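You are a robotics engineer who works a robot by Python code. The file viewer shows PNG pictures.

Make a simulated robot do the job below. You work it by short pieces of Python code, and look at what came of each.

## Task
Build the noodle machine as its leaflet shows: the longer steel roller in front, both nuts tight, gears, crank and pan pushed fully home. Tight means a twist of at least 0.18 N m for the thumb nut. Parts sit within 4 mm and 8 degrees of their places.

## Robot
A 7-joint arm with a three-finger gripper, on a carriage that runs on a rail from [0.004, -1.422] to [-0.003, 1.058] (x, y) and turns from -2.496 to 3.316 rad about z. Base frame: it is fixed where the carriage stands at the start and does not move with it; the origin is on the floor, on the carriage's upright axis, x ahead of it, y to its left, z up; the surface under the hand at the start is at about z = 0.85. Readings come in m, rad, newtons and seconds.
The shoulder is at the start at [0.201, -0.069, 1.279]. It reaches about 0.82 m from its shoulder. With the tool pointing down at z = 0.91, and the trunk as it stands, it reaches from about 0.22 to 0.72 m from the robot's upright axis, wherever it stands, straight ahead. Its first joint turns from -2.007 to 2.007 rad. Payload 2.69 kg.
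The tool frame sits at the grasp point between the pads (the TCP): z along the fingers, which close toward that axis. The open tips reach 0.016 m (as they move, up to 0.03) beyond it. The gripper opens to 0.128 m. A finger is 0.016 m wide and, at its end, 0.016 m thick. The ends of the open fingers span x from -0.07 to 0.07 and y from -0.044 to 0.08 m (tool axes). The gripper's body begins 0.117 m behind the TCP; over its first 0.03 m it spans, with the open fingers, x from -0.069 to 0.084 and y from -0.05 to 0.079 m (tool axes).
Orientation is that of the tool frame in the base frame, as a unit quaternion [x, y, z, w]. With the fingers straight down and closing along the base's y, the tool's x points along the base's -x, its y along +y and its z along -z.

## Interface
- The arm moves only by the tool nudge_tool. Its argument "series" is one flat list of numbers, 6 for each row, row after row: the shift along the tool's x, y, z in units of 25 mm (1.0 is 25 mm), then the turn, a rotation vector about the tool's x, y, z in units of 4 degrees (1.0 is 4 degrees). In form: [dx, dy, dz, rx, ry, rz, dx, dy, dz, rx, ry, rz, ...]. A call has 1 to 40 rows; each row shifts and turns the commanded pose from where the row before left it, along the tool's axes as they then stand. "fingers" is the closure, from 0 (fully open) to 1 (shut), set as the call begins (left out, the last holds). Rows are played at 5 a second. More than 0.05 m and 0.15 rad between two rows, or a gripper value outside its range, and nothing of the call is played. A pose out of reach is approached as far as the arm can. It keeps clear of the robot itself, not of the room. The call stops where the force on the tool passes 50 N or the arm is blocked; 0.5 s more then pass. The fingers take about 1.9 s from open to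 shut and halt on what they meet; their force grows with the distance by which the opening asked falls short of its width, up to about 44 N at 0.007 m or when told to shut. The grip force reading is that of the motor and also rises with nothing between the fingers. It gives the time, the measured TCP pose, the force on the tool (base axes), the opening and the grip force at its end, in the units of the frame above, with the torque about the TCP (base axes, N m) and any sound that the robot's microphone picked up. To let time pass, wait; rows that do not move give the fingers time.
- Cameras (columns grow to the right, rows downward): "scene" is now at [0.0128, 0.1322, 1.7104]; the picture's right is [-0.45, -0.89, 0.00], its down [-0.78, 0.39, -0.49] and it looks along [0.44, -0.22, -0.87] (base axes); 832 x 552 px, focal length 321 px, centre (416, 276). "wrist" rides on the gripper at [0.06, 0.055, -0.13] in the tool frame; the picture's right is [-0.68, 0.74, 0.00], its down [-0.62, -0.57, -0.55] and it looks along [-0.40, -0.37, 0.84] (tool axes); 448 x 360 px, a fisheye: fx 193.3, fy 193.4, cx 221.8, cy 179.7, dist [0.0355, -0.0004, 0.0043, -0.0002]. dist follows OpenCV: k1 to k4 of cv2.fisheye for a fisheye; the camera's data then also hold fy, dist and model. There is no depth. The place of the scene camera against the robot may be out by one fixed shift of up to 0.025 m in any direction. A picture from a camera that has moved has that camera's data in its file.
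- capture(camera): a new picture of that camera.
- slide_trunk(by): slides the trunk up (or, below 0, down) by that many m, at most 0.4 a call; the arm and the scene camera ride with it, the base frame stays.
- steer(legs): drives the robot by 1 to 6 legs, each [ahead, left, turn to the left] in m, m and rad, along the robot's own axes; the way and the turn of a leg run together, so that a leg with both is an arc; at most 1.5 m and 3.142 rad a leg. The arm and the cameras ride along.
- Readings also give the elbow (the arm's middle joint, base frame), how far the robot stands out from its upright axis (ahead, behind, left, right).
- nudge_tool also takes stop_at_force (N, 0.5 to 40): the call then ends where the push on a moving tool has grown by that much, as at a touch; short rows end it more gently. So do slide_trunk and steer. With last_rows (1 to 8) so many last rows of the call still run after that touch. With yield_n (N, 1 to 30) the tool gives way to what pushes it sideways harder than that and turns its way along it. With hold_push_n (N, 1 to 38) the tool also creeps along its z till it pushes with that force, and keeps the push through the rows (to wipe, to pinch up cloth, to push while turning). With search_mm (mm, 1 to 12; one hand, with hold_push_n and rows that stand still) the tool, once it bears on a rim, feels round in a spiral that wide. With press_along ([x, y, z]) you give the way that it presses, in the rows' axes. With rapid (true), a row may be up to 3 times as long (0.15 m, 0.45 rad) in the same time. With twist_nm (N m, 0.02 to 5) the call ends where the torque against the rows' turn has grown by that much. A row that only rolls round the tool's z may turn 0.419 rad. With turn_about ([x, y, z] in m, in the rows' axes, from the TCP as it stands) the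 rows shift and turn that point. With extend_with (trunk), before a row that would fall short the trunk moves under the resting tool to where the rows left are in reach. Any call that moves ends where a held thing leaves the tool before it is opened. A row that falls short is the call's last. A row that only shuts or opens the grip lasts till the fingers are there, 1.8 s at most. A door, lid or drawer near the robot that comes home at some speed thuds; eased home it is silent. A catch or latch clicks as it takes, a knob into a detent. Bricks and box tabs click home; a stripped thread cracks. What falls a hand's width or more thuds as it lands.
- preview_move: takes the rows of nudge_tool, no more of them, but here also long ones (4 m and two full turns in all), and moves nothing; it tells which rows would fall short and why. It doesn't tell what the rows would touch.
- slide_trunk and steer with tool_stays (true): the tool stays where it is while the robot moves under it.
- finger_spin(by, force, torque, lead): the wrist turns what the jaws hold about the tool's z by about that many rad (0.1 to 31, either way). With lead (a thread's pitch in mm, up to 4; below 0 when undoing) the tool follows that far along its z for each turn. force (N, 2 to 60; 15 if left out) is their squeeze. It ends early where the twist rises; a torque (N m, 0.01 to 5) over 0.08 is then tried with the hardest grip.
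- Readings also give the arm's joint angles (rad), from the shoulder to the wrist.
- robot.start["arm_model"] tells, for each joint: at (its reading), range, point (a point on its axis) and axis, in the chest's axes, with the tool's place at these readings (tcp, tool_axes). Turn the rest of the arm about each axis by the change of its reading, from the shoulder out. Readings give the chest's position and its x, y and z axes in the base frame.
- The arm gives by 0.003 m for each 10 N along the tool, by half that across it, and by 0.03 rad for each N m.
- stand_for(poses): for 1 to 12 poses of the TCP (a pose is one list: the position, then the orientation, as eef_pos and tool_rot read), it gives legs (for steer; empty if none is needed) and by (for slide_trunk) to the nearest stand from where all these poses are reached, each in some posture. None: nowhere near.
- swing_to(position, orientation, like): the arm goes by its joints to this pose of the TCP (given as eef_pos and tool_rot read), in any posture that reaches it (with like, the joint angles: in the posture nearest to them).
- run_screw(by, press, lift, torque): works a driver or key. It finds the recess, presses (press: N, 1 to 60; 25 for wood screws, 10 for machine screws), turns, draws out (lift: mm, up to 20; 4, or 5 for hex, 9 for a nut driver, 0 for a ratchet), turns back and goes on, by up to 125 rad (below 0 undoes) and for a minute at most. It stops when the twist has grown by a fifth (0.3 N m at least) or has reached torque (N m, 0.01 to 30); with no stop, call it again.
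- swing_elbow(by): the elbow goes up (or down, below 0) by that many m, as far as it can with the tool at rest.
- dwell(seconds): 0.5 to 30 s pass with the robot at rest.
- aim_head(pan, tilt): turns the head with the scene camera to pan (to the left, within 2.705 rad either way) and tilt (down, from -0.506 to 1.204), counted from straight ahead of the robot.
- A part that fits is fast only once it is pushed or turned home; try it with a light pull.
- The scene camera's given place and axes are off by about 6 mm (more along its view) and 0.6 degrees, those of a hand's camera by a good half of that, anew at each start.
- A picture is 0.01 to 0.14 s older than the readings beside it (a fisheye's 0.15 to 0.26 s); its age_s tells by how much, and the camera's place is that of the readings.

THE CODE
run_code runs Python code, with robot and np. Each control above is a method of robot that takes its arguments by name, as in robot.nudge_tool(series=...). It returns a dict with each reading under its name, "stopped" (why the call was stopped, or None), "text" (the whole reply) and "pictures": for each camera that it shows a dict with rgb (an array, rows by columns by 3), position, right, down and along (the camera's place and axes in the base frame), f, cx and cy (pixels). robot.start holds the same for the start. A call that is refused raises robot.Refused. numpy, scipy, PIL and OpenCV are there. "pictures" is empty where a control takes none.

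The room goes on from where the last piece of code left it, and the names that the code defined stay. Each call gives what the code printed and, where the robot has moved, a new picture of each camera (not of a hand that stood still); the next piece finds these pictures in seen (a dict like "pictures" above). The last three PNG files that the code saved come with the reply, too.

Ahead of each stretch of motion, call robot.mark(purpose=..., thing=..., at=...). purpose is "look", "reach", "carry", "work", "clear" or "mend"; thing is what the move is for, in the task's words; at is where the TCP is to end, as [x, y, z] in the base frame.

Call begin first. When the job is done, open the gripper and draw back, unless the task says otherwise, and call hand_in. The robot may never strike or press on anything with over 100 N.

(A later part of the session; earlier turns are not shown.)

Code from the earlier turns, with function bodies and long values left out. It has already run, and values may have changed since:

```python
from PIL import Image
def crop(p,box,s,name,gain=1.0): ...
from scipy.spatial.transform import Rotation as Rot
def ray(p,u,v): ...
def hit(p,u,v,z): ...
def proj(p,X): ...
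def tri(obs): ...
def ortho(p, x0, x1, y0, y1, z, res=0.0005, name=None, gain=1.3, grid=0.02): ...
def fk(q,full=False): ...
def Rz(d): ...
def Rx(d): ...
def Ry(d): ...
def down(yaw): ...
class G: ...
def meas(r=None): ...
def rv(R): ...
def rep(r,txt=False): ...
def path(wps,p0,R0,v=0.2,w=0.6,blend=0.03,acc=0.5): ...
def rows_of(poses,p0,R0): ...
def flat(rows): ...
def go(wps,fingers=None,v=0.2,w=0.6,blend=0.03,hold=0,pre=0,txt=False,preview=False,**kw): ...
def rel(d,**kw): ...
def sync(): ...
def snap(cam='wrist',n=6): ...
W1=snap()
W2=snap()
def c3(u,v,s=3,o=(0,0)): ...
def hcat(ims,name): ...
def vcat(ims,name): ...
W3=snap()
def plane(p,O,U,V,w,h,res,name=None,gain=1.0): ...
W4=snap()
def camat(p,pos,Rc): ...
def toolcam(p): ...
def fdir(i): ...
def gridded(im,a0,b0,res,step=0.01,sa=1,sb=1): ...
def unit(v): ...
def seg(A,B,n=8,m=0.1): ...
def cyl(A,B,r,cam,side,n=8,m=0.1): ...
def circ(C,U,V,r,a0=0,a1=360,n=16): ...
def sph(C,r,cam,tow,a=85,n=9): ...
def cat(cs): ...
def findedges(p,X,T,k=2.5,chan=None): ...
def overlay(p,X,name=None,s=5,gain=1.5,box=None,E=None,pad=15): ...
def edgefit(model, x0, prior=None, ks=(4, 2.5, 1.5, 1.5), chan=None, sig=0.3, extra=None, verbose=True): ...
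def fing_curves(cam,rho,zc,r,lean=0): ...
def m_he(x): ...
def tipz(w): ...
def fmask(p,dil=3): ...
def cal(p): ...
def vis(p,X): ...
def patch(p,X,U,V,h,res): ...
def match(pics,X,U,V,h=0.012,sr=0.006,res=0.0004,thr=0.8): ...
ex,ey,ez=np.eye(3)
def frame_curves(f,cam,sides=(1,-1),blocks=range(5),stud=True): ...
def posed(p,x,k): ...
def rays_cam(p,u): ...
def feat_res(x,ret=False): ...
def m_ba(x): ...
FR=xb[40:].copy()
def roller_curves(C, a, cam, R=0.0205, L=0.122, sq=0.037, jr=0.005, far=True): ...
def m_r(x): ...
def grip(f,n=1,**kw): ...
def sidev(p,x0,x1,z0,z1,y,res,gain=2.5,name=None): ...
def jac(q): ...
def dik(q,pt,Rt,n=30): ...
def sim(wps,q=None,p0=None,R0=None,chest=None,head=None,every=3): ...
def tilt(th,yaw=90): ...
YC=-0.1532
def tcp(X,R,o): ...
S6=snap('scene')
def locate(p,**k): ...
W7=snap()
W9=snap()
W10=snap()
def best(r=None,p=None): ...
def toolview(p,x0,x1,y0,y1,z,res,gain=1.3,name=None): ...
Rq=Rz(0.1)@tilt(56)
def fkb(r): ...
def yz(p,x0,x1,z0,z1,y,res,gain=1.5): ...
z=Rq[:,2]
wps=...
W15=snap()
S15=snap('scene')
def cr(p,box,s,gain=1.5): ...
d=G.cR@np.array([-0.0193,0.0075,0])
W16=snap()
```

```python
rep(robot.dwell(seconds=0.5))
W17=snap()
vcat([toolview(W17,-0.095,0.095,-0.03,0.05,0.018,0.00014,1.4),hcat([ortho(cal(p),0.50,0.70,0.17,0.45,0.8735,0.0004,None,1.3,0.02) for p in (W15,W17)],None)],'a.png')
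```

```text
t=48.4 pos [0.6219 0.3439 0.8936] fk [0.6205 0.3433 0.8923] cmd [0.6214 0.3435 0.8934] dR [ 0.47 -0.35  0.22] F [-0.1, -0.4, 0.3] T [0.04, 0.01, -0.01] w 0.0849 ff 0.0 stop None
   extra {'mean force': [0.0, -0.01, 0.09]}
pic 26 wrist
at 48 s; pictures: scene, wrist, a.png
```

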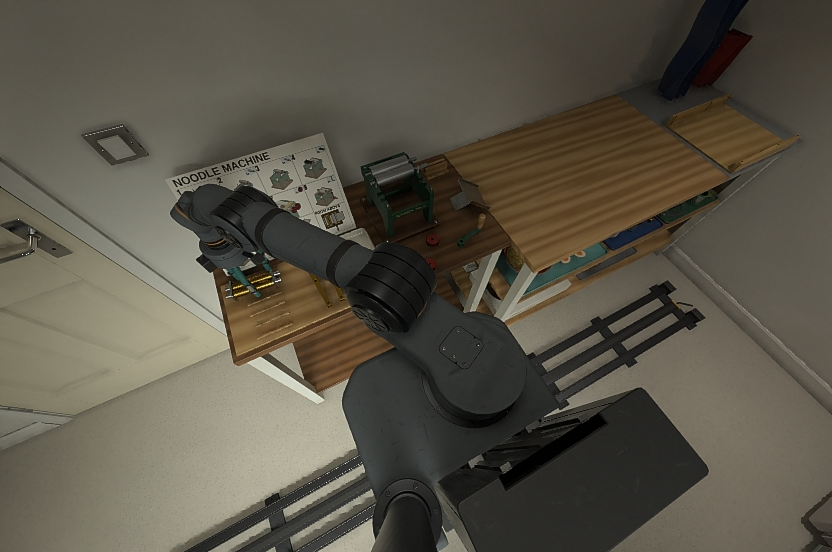

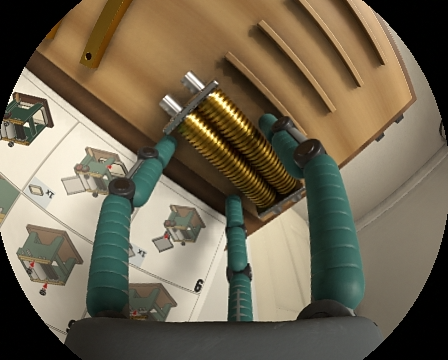

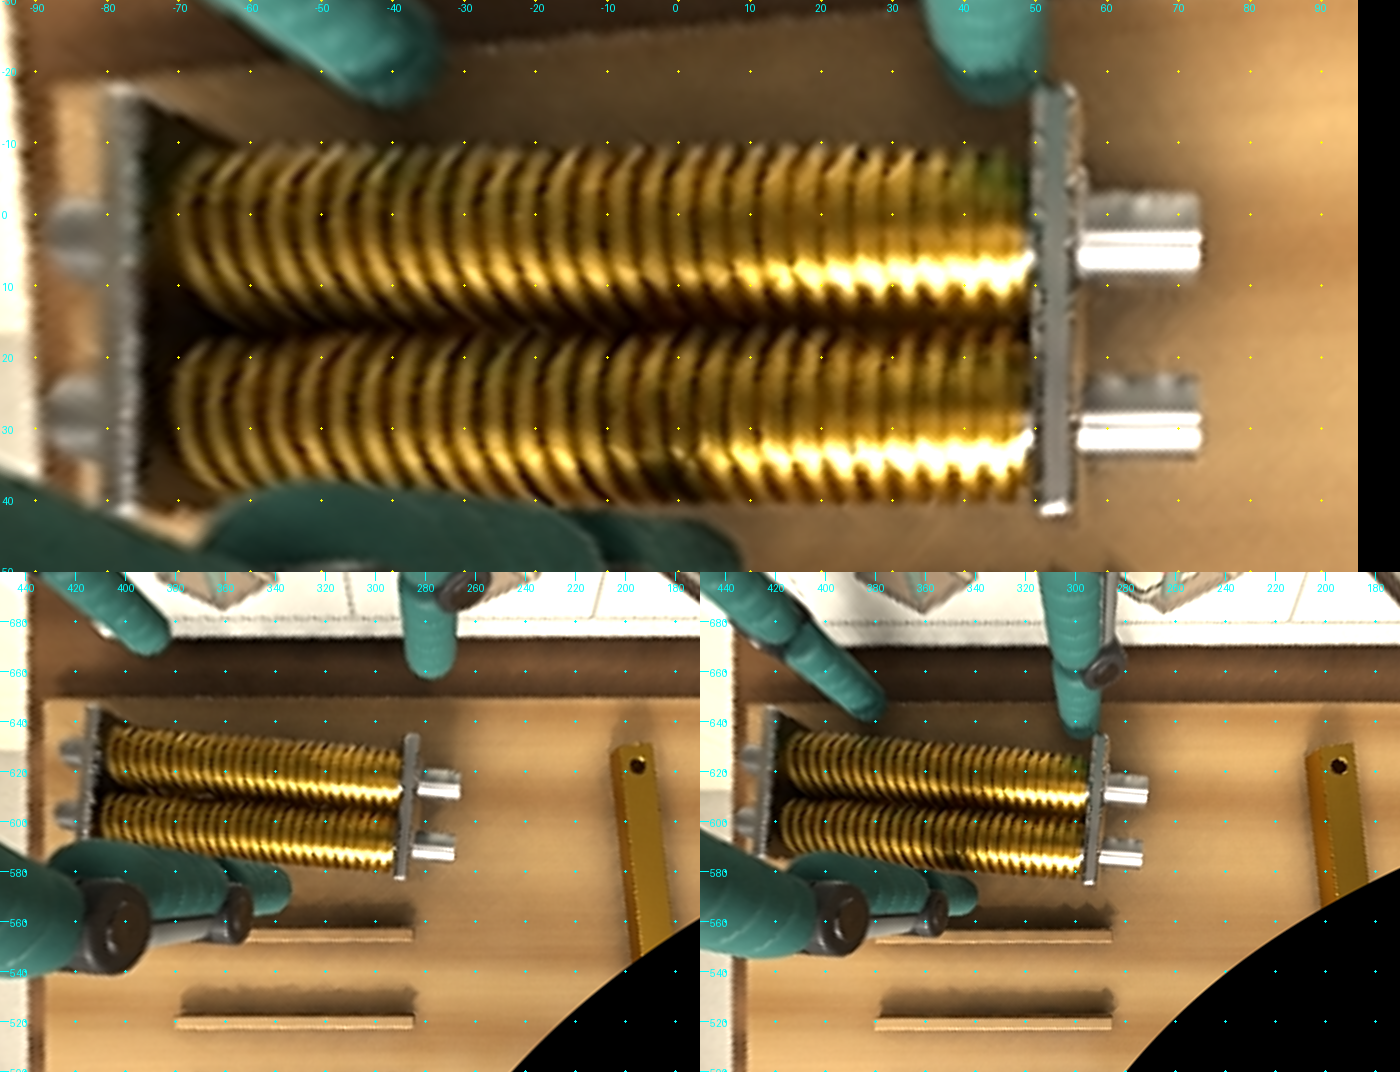

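```python
rel(G.cR@np.array([-0.006,0.004,0]),v=0.04)
grip(1.0,2)
W18=snap(); toolview(W18,-0.095,0.095,-0.03,0.05,0.018,0.00014,1.4,'a.png'); cal(W18); print(W18['tp'],np.degrees(rv(W18['tR']@G.cR.T)))
```

```text
t=49.2 pos [0.6183 0.3494 0.8932] fk [0.6179 0.3509 0.8937] cmd [0.6179 0.3498 0.8934] dR [ 0.3  -0.5   0.38] F [-0.2, -0.6, 0.1] T [-0.03, 0.03, -0.01] w 0.0849 ff 0.1 stop None
   extra {"joints allow a turn about the tool's z of": [4.363, -1.745]}
t=50.6 pos [0.617  0.3495 0.894 ] fk [0.6171 0.3495 0.8928] cmd [0.6179 0.3498 0.8934] dR [ 0.07 -0.25  0.38] F [-2.4, -1.6, 1.5] T [0.44, 0.03, 0.11] w 0.0694 ff 41.5 stop None
   extra {'mean force': [-0.82, 0.19, 0.54], "joints allow a turn about the tool's z of": [4.363, -1.745]}
pic 27 wrist
[0.6171 0.3493 0.8933] [-0.     -0.2186  0.3909]
at 51 s; pictures: scene, wrist, a.png
```

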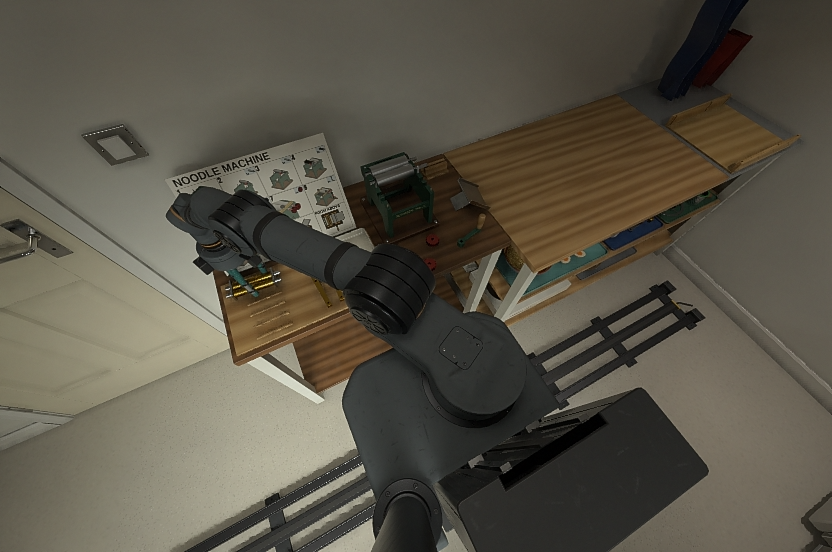

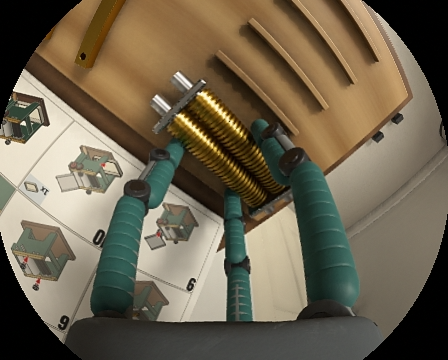

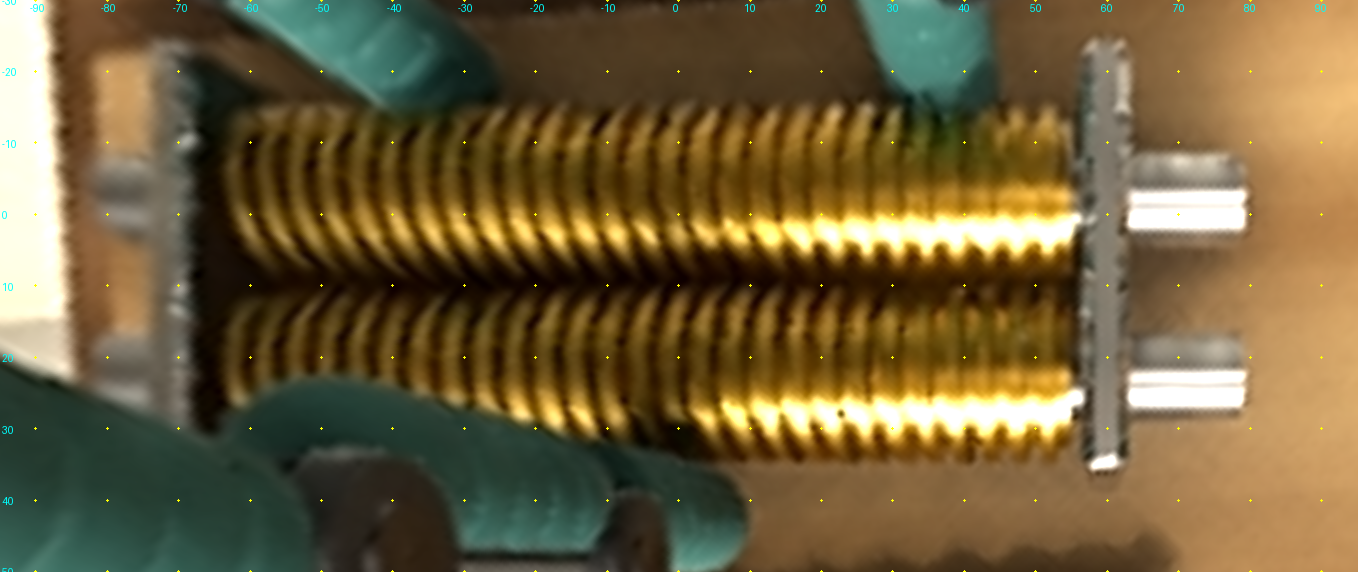

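```python
off=np.array([0.0005,0.0097,0.018]); Rv=down(90.0)
G.cp=W18['tp'].copy(); G.cR=Rot.from_rotvec(np.radians([0.15,-0.25,0.3])).as_matrix()@G.cR
robot.mark(purpose='carry',thing='cutter rollers',at=list(tcp((0.6385,YC,0.999),Rv,off)))
go([(G.cp+[0,0,0.06],G.cR),(tcp((0.63,0.03,1.07),Rv,off),Rv),(tcp((0.637,YC,1.07),Rv,off),Rv),(tcp((0.6385,YC,1.031),Rv,off),Rv)],v=0.18,blend=0.04)
W19=snap(); c=locate(W19,ks=(4,2,1.3),ps=0.0015,rs=0.003,sides=(-1,),blocks=[0,1,2,3]); print(W19['tp']+W19['tR']@off,np.degrees(rv(W19['tR']@Rv.T)))
overlay(c,frame_curves(FR,c['position'],stud=False)[0],'a.png',3,1.6,box=(0,0,448,360))
toolview(W19,-0.095,0.095,-0.03,0.05,0.018,0.00014,1.8,'b.png')
```

```text
t=55.1 pos [ 0.6474 -0.1525  1.0476] fk [ 0.6459 -0.1525  1.0482] cmd [ 0.6482 -0.1527  1.049 ] dR [-0.08 -0.57  0.  ] F [-0.7, 0.3, -6.1] T [0.0, -0.06, 0.03] w 0.0694 ff 40.4 stop None
   extra {"joints allow a turn about the tool's z of": [5.411, -0.873]}
pic 28 wrist
n [63] med|r| [0.38]
locate [ 2.1572 -0.3218 -0.8503  0.3971 -2.2348 -0.454 ] [0.2084 0.1456 0.4097 2.9574 2.7282 1.1881]
[ 0.6389 -0.1534  1.0291] [-0.0544 -0.6436 -0.0627]
at 55 s; pictures: scene, wrist, a.png, b.png
```

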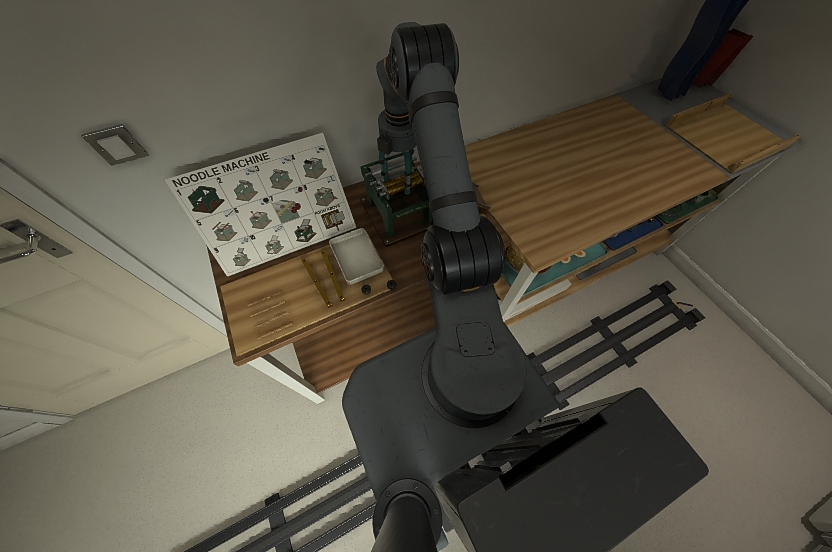

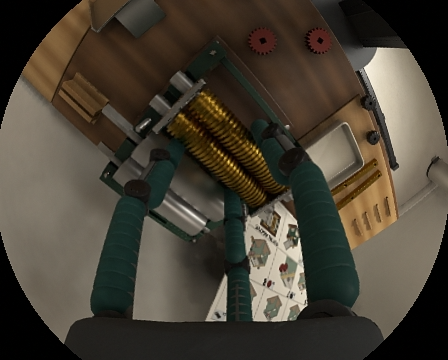

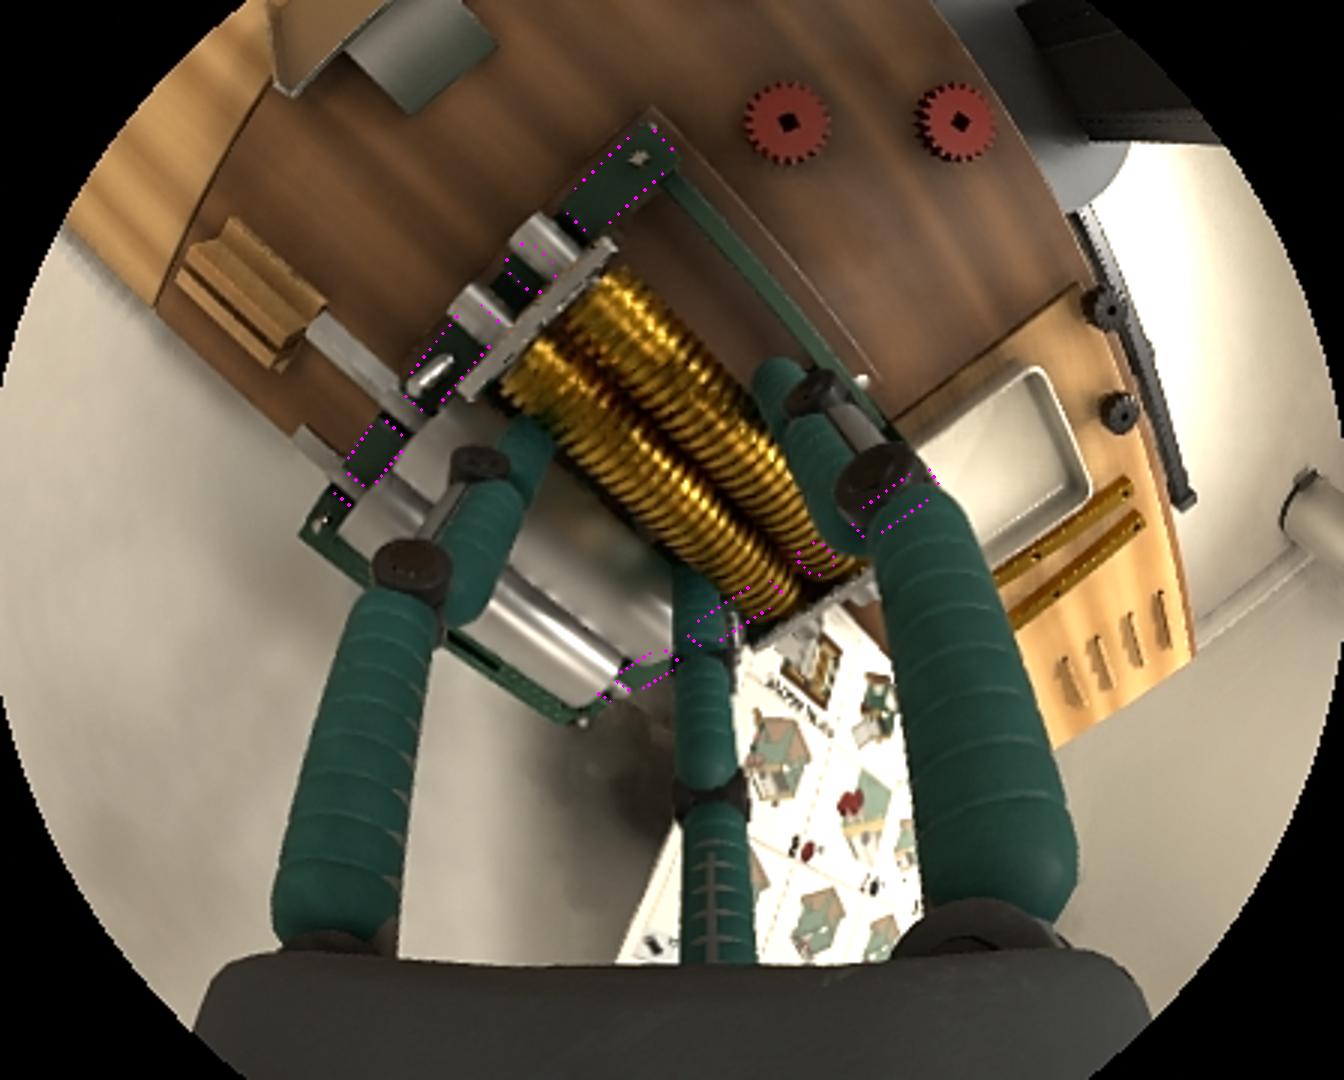

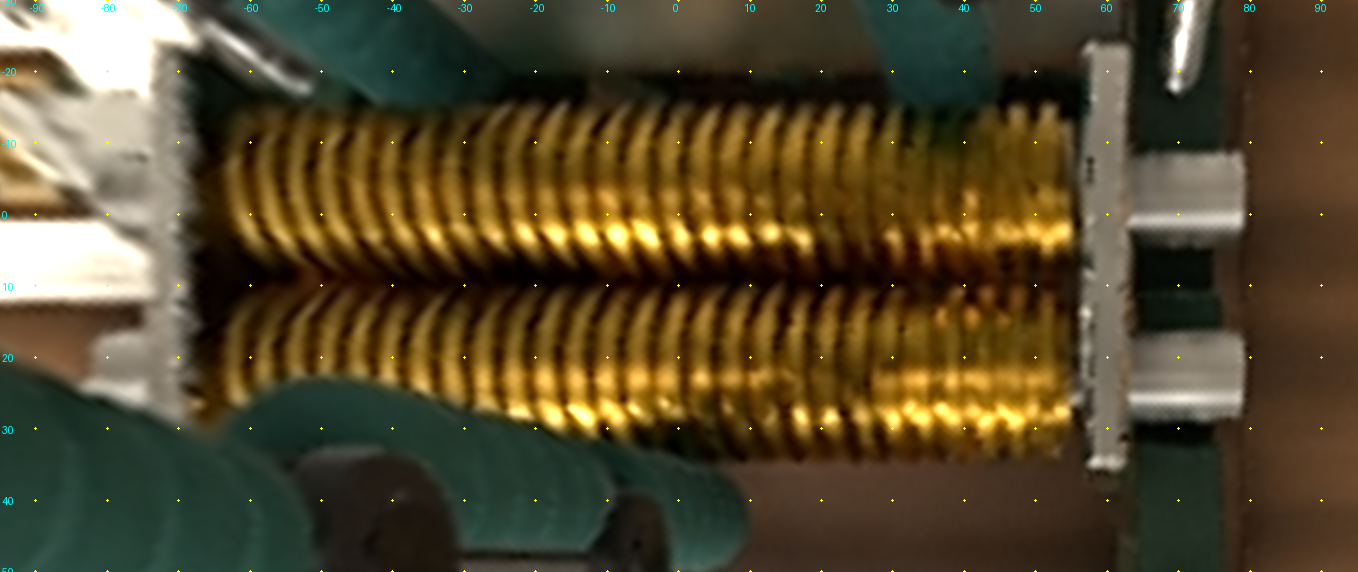

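```python
c=locate(W19,ks=(4,2,1.3),ps=0.0015,rs=0.002,sides=(-1,),blocks=[0,3]); X=W19['tp']+W19['tR']@off; print(X)
d=np.array([np.clip(0.6385-X[0],-0.001,0.001),0,0])
go([(G.cp+d+[0,0,-0.005],Ry(0.4)@G.cR),(G.cp+d+[0,0,-0.034],None)],v=0.02,stop_at_force=7,hold=2)
W20=snap(); c=locate(W20,ks=(4,2,1.3),ps=0.0015,rs=0.002,sides=(-1,),blocks=[0,3]); print(W20['tp']+W20['tR']@off,np.degrees(rv(W20['tR']@Rv.T)))
overlay(c,frame_curves(FR,c['position'],stud=False)[0],'a.png',6,1.8,box=(80,20,320,260))
```

```text
n [33] med|r| [0.16]
locate [-2.438   0.0901  0.5835 -0.0749  0.0144 -1.1248] [0.2247 0.1227 0.5164 1.9875 1.9502 1.0399]
[ 0.6343 -0.153   1.0306]
t=57.6 pos [ 0.6481 -0.153   1.0193] fk [ 0.6477 -0.1519  1.019 ] cmd [ 0.6492 -0.1527  1.015 ] dR [ 0.   -0.4   0.08] F [-1.9, -2.4, -5.0] T [-0.01, -0.03, 0.12] w 0.0694 ff 41.4 stop stopped in row 10: the force on the tool changed by as much as was asked; the commanded pose now lies on the row's line, as far along as the tool got
   extra {"joints allow a turn about the tool's z of": [5.411, -1.047], 'stopped in row 10': "the force on the tool changed by as much as was asked; the commanded pose now lies on the row's line, as far along as the tool got"}
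pic 29 wrist
n [34] med|r| [0.24]
locate [ 1.5434  0.3607 -1.5195  0.2536 -0.6615 -0.2196] [0.1507 0.0785 0.3151 1.9894 1.9026 0.9998]
[ 0.6398 -0.1523  0.9995] [-0.0382  0.0464  0.0644]
at 58 s; pictures: scene, wrist, a.png
```

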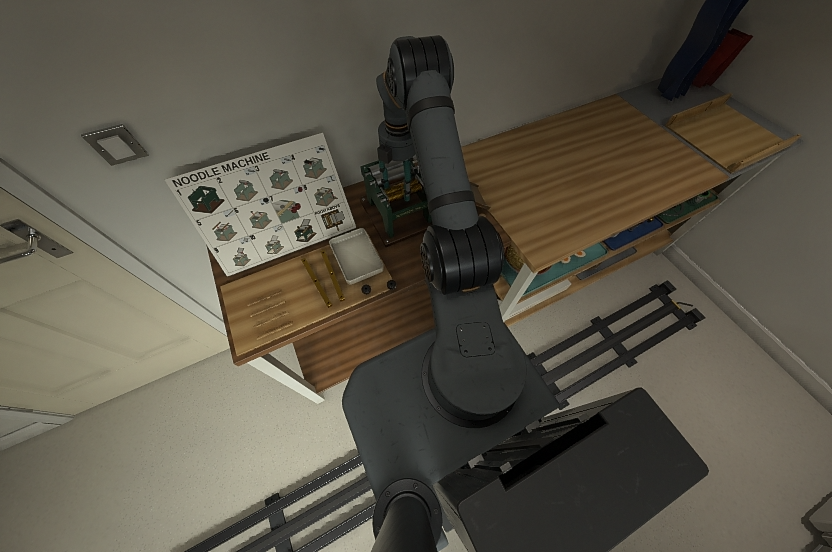

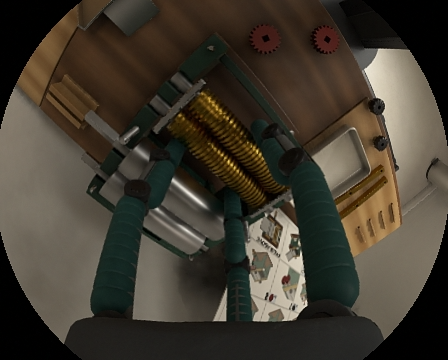

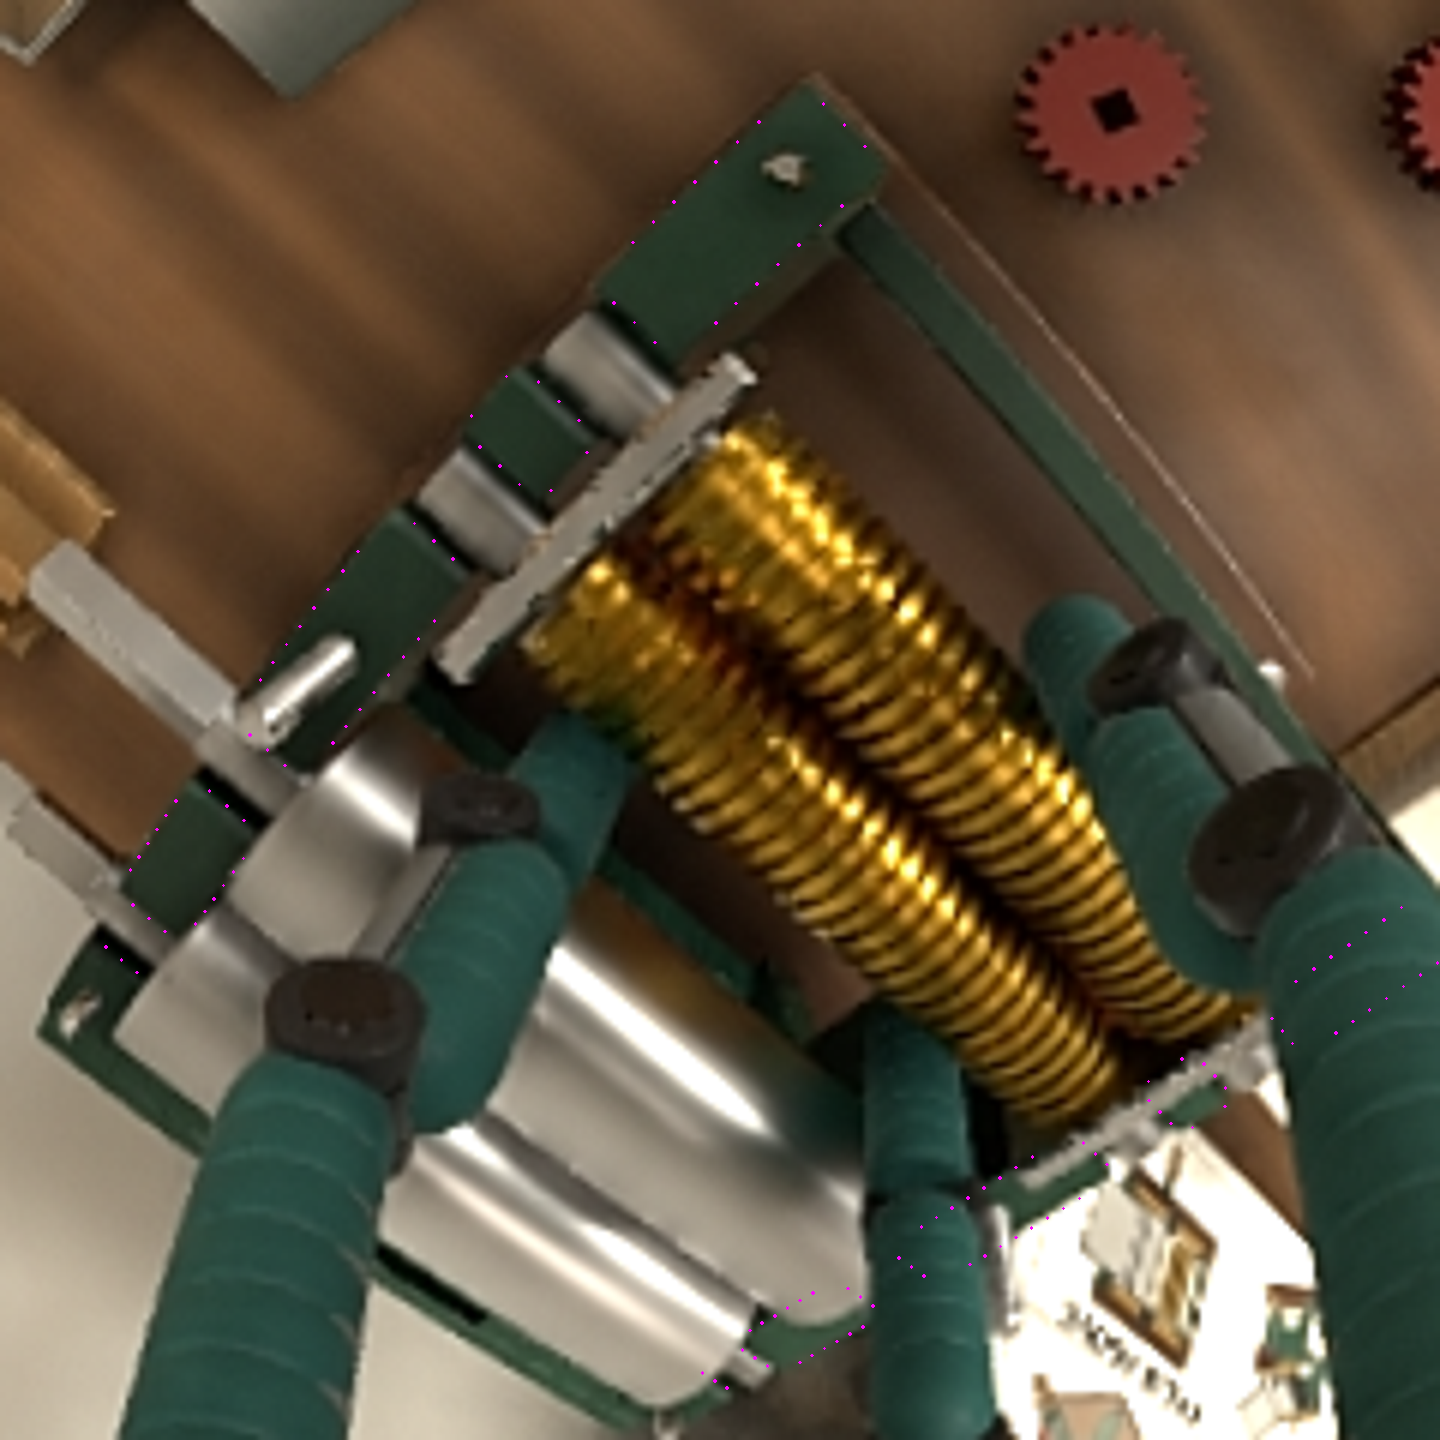

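```python
G.cp=best()[0]
go([(G.cp+[-0.0007,-0.0007,-0.005],None)],v=0.012,stop_at_force=7)
G.cp=best()[0]
robot.mark(purpose='clear',thing='cutter rollers',at=list(G.cp+[0,0,0.06]))
grip(0.39,1)
rel([0,0,0.06],v=0.1)
W21=snap(); c=locate(W21,ks=(3,2,1.3),ps=0.001,rs=0.002,blocks=[0,1,2,3])
overlay(c,frame_curves(FR,c['position'],stud=False)[0],'a.png',6,1.8,box=(90,20,320,250))
vcat([ortho(cal(p),0.435,0.645,0.115,0.21,0.872,0.00015,None,1.4,0.01).rotate(-90,expand=True) for p in (W3,W10)],'b.png')
vcat([sidev(cal(p),0.58,0.785,0.995,1.05,-0.2244,0.00014,2.2) for p in (W2,W7,W9)]+[sidev(cal(p),0.58,0.785,0.995,1.05,-0.0821,0.00014,1.6) for p in (W1,)],'c.png')
```

```text
t=58.9 pos [ 0.6481 -0.1531  1.0193] fk [ 0.6476 -0.1517  1.0187] cmd [ 0.6471 -0.1529  1.0141] dR [ 0.   -0.4   0.08] F [-0.8, -0.5, -4.2] T [-0.07, -0.03, 0.02] w 0.0694 ff 41.1 stop stopped in row 3: the force on the tool changed by as much as was asked; the commanded pose now lies on the row's line, as far along as the tool got
   extra {"joints allow a turn about the tool's z of": [5.411, -1.047], 'stopped in row 3': "the force on the tool changed by as much as was asked; the commanded pose now lies on the row's line, as far along as the tool got"}
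t=59.5 pos [ 0.6486 -0.1532  1.0193] fk [ 0.648  -0.1518  1.0185] cmd [ 0.6477 -0.1521  1.0189] dR [-0.16 -0.4   0.16] F [-0.1, 0.8, 0.0] T [0.03, 0.0, 0.03] w 0.0779 ff 0.1 stop None
   extra {'mean force': [-0.58, 0.17, -1.36], "joints allow a turn about the tool's z of": [5.411, -1.047]}
t=60.7 pos [ 0.6482 -0.1523  1.0807] fk [ 0.6492 -0.1515  1.08  ] cmd [ 0.6477 -0.1521  1.0789] dR [-0.16 -0.24  0.16] F [-0.4, 0.2, 0.3] T [0.02, 0.04, 0.0] w 0.0779 ff 0.0 stop None
   extra {"joints allow a turn about the tool's z of": [5.411, -0.873]}
pic 30 wrist
n [90] med|r| [0.23]
locate [ 0.8481  0.0713 -0.4533  1.4683 -1.1811 -0.1698] [0.1791 0.1582 0.2063 1.6939 1.7843 0.9448]
at 61 s; pictures: scene, wrist, a.png, b.png, c.png
```

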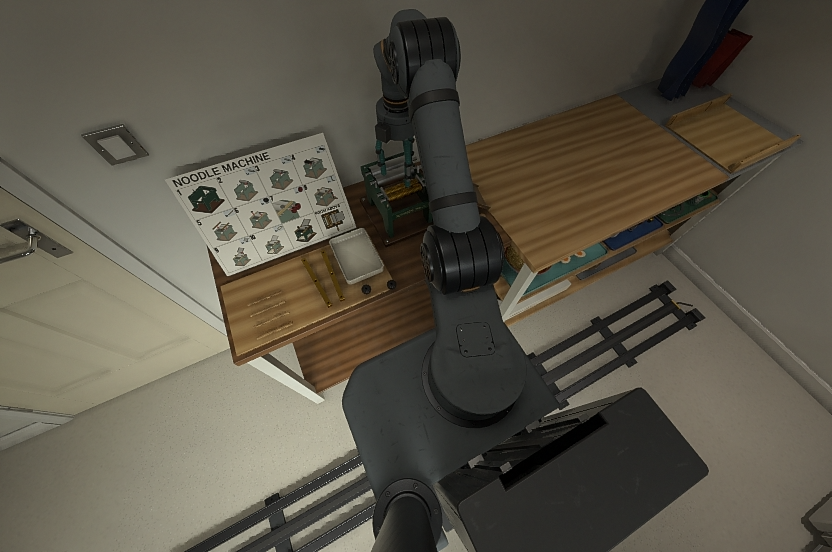

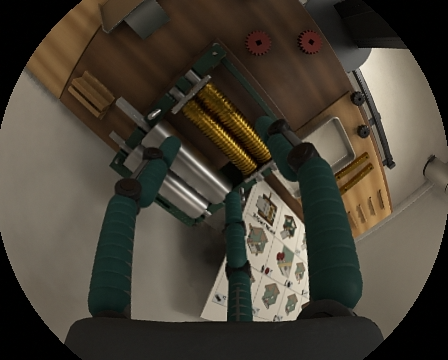

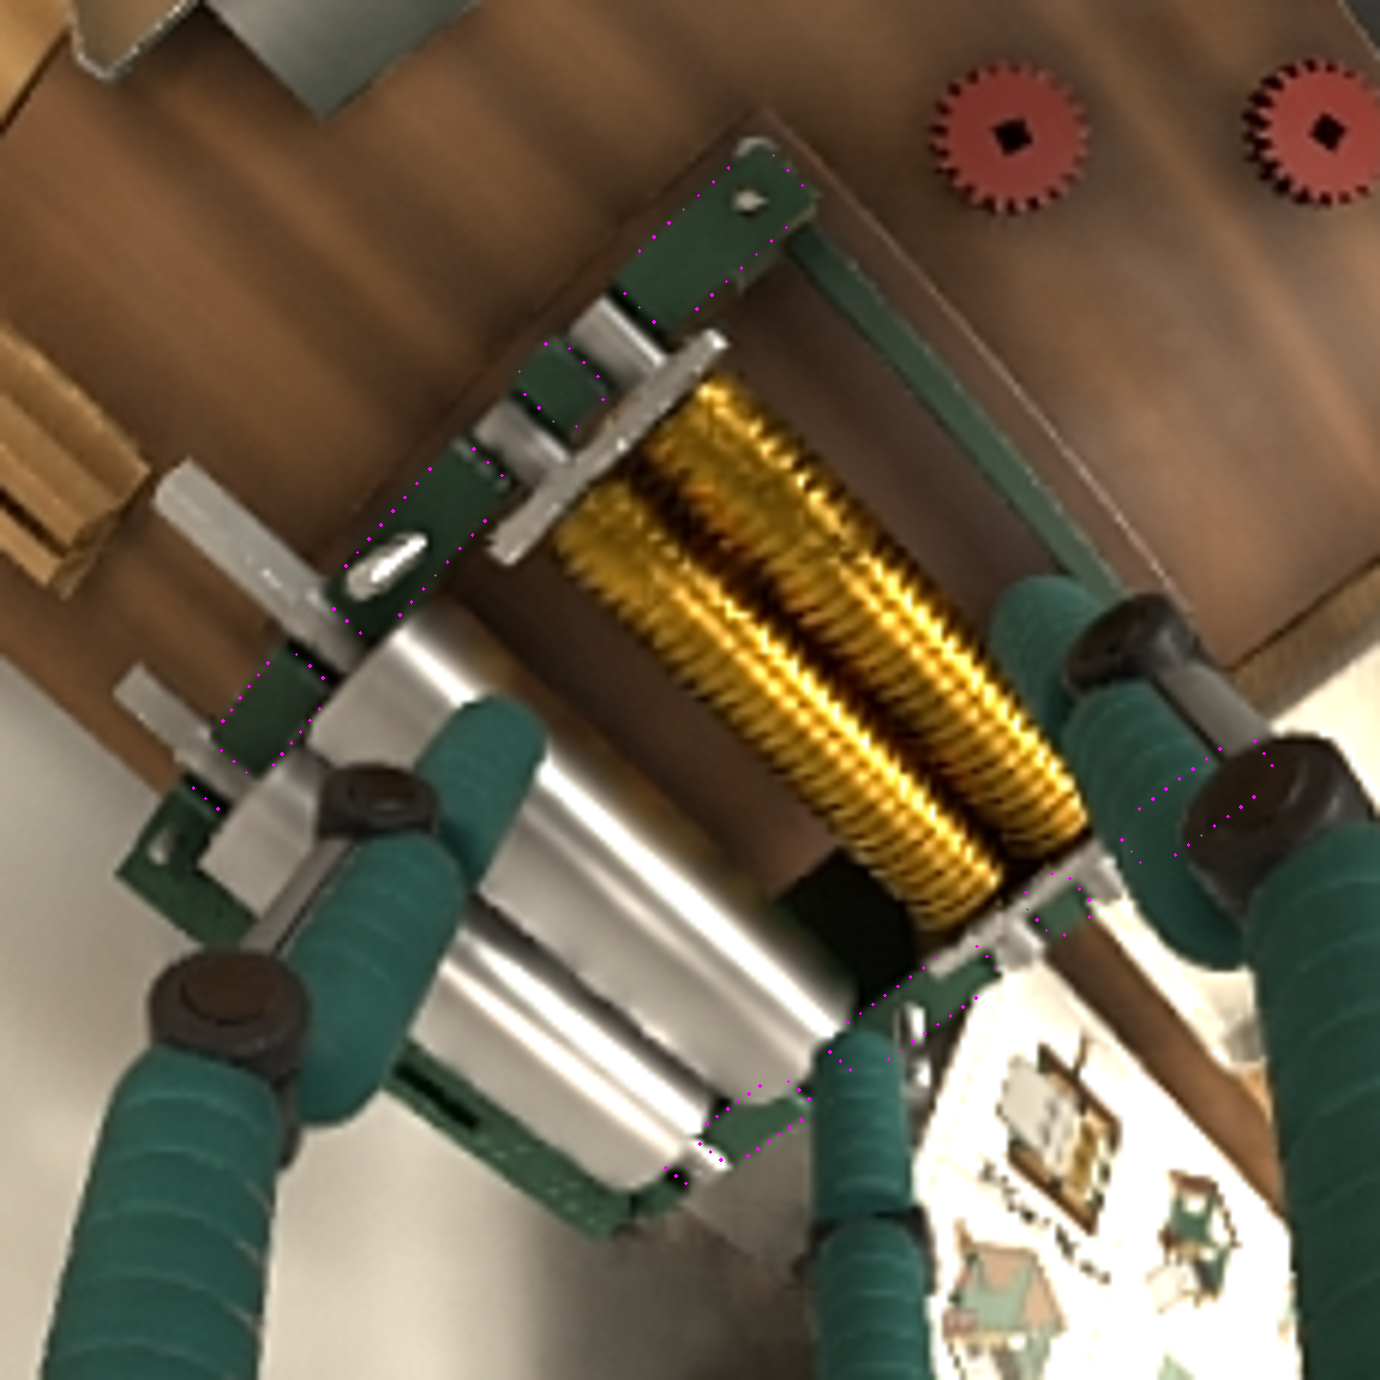

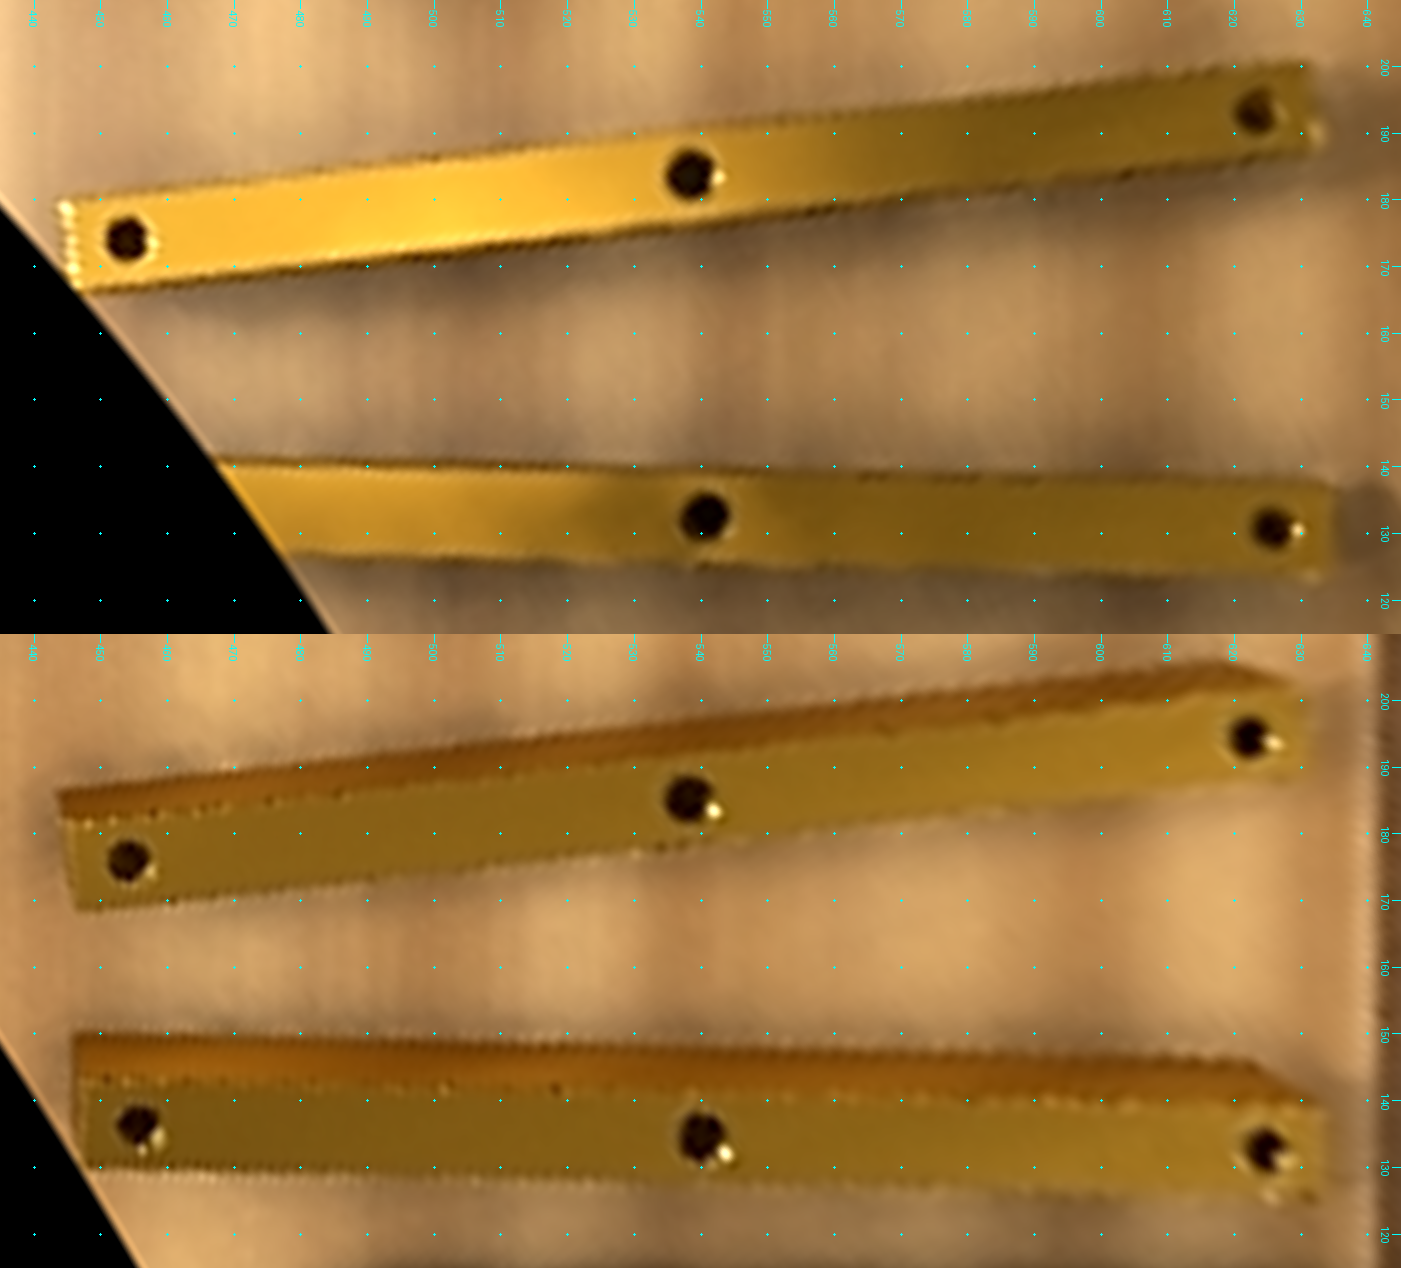

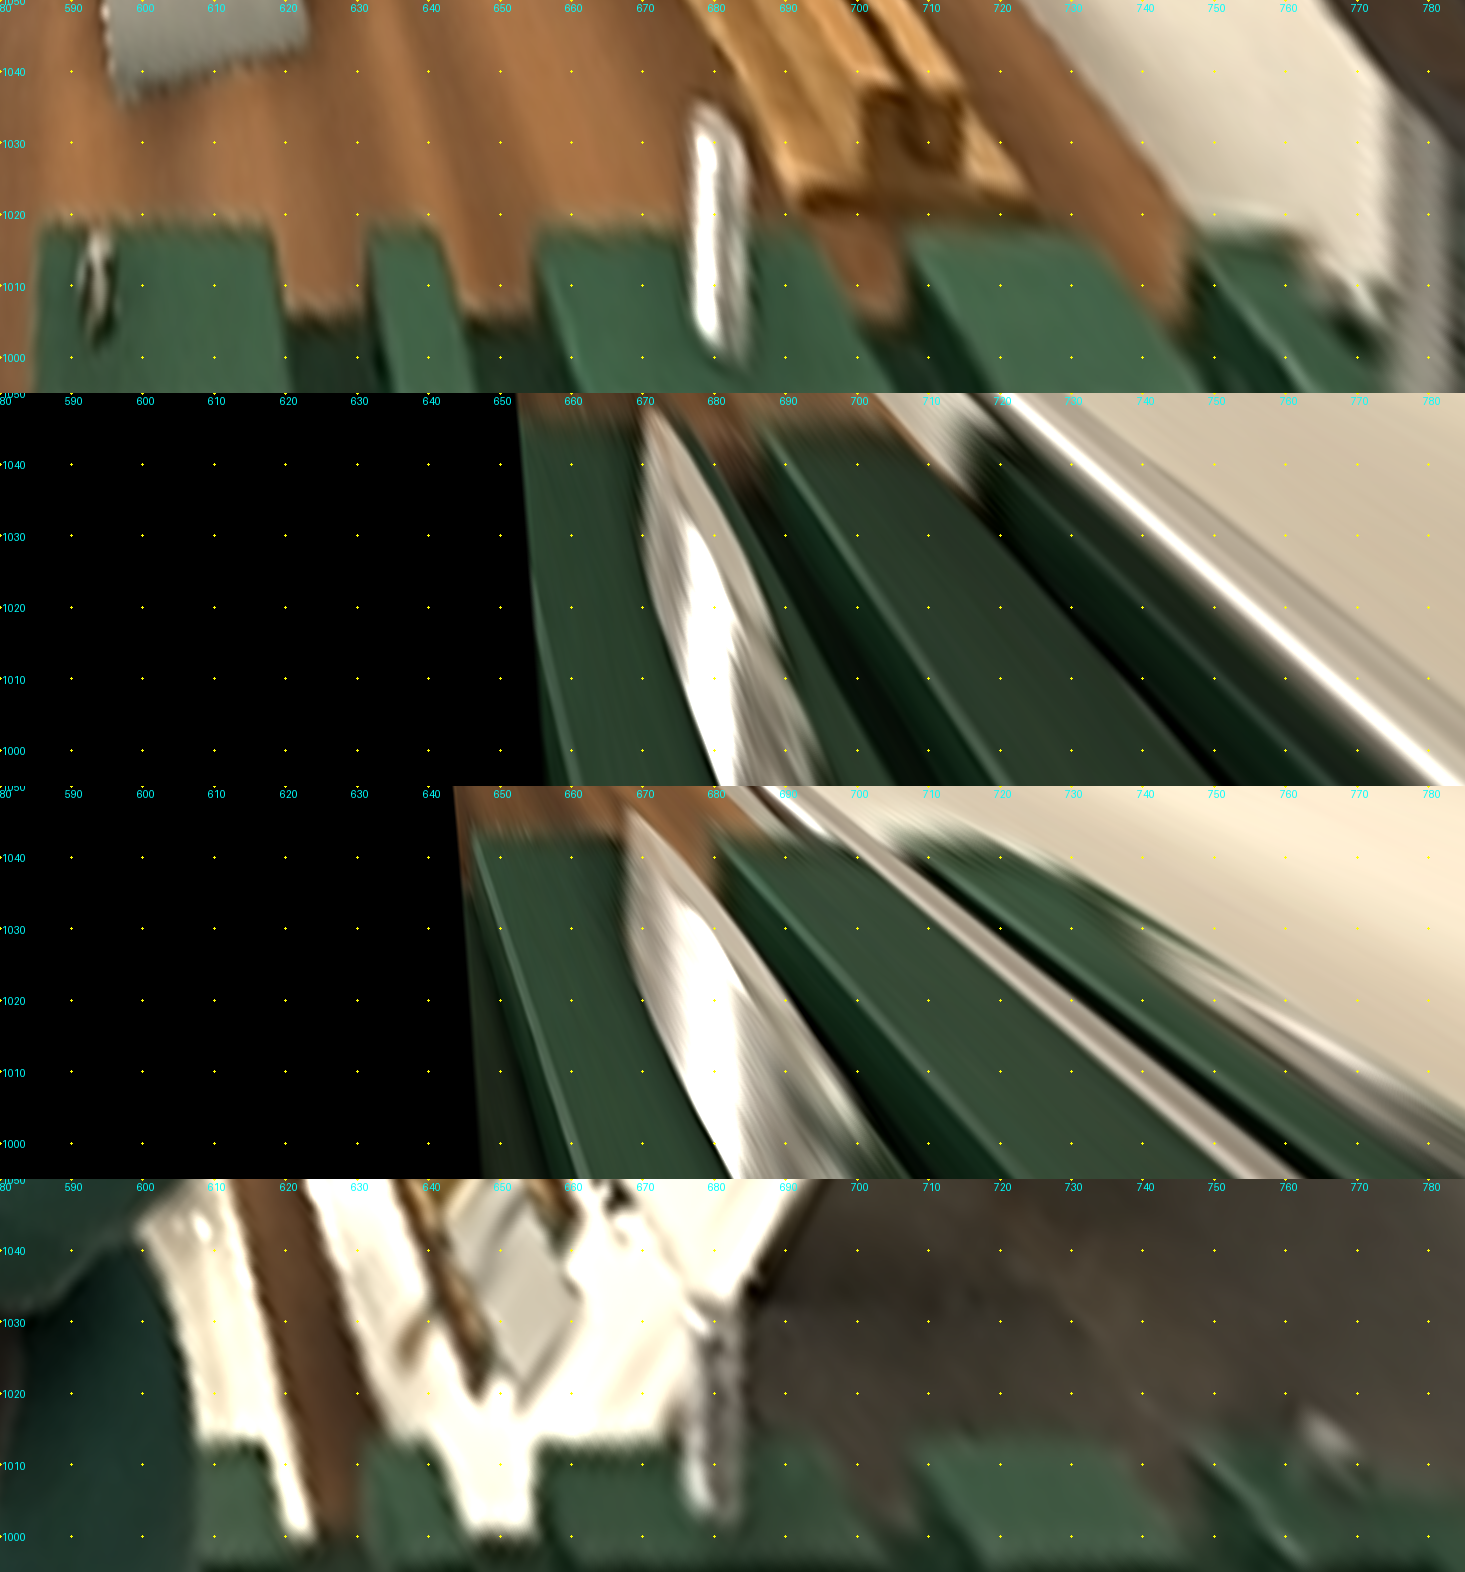

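```python
G.cp,G.cR=best(p=W21)
G.cR=Rot.from_matrix(np.array([G.cR,G.cR,Ry(0.4)@down(90)])).mean().as_matrix()
robot.mark(purpose='reach',thing='strap',at=[0.539,0.179,0.889])
go([((0.62,0.0,1.075),down(55)),((0.543,0.172,0.97),down(6.5)),((0.5391,0.179,0.925),down(6.5))],fingers=0.69,blend=0.05)
W22=snap(); c=cal(W22); print(W22['tp'],np.degrees(rv(W22['tR']@G.cR.T)))
toolview(W22,-0.10,0.10,-0.025,0.035,W22['tp'][2]-0.869,0.00014,1.4,'a.png')
def blob(p,X,U,V,h=0.005,dark=True,res=0.0001,it=2):
    X=np.array(X,float);U=np.array(U,float);V=np.array(V,float)
    for i in range(it):
        I,_=patch(p,X,U,V,h,res); a,b=np.meshgrid(np.arange(-h,h+1e-9,res),np.arange(-h,h+1e-9,res)); m=np.hypot(a,b)<=h
        if not dark: I=-I
        lo,hi=np.percentile(I[m],5),np.percentile(I[m],75); w=(I<(lo+hi)/2)&m
        X=X+U*a[w].mean()+V*b[w].mean()
    return X,2*np.sqrt(w.sum()*res*res/np.pi)
for X0 in [(0.454,0.174),(0.5385,0.184),(0.623,0.1932)]:
    obs=[]
    for p in (W3,W10,W22):
        c=cal(p)
        if vis(c,np.array([*X0,0.87])): X,dd=blob(c,(*X0,0.87),ex,ey,0.006); obs.append((c,*proj(c,X)))
    print(tri(obs),dd)
```

```text
t=64.5 pos [0.5389 0.1795 0.9229] fk [0.5379 0.1782 0.9228] cmd [0.5391 0.179  0.925 ] dR [ 0.35 -0.09  0.15] F [-0.7, 0.5, -0.2] T [-0.01, 0.0, -0.01] w 0.0399 ff 0.1 stop None
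   extra {"joints allow a turn about the tool's z of": [2.967, -3.316]}
pic 31 wrist
[0.5378 0.1786 0.9229] [ 0.277  -0.0801  0.109 ]
(array([0.4538, 0.1744, 0.8709]), [array([-0. ,  0.3]), array([-0.4, -1. ]), array([ 0.9, -0.3])]) 0.006439674834339405
(array([0.5385, 0.1839, 0.8706]), [array([-0.1,  0.1]), array([-0.3, -0.7]), array([ 0.8, -0.3])]) 0.007032255962172717
(array([0.6239, 0.1936, 0.8701]), [array([0.1, 0.2]), array([-0. , -0.2])]) 0.005708081985200704
at 65 s; pictures: scene, wrist, a.png
```

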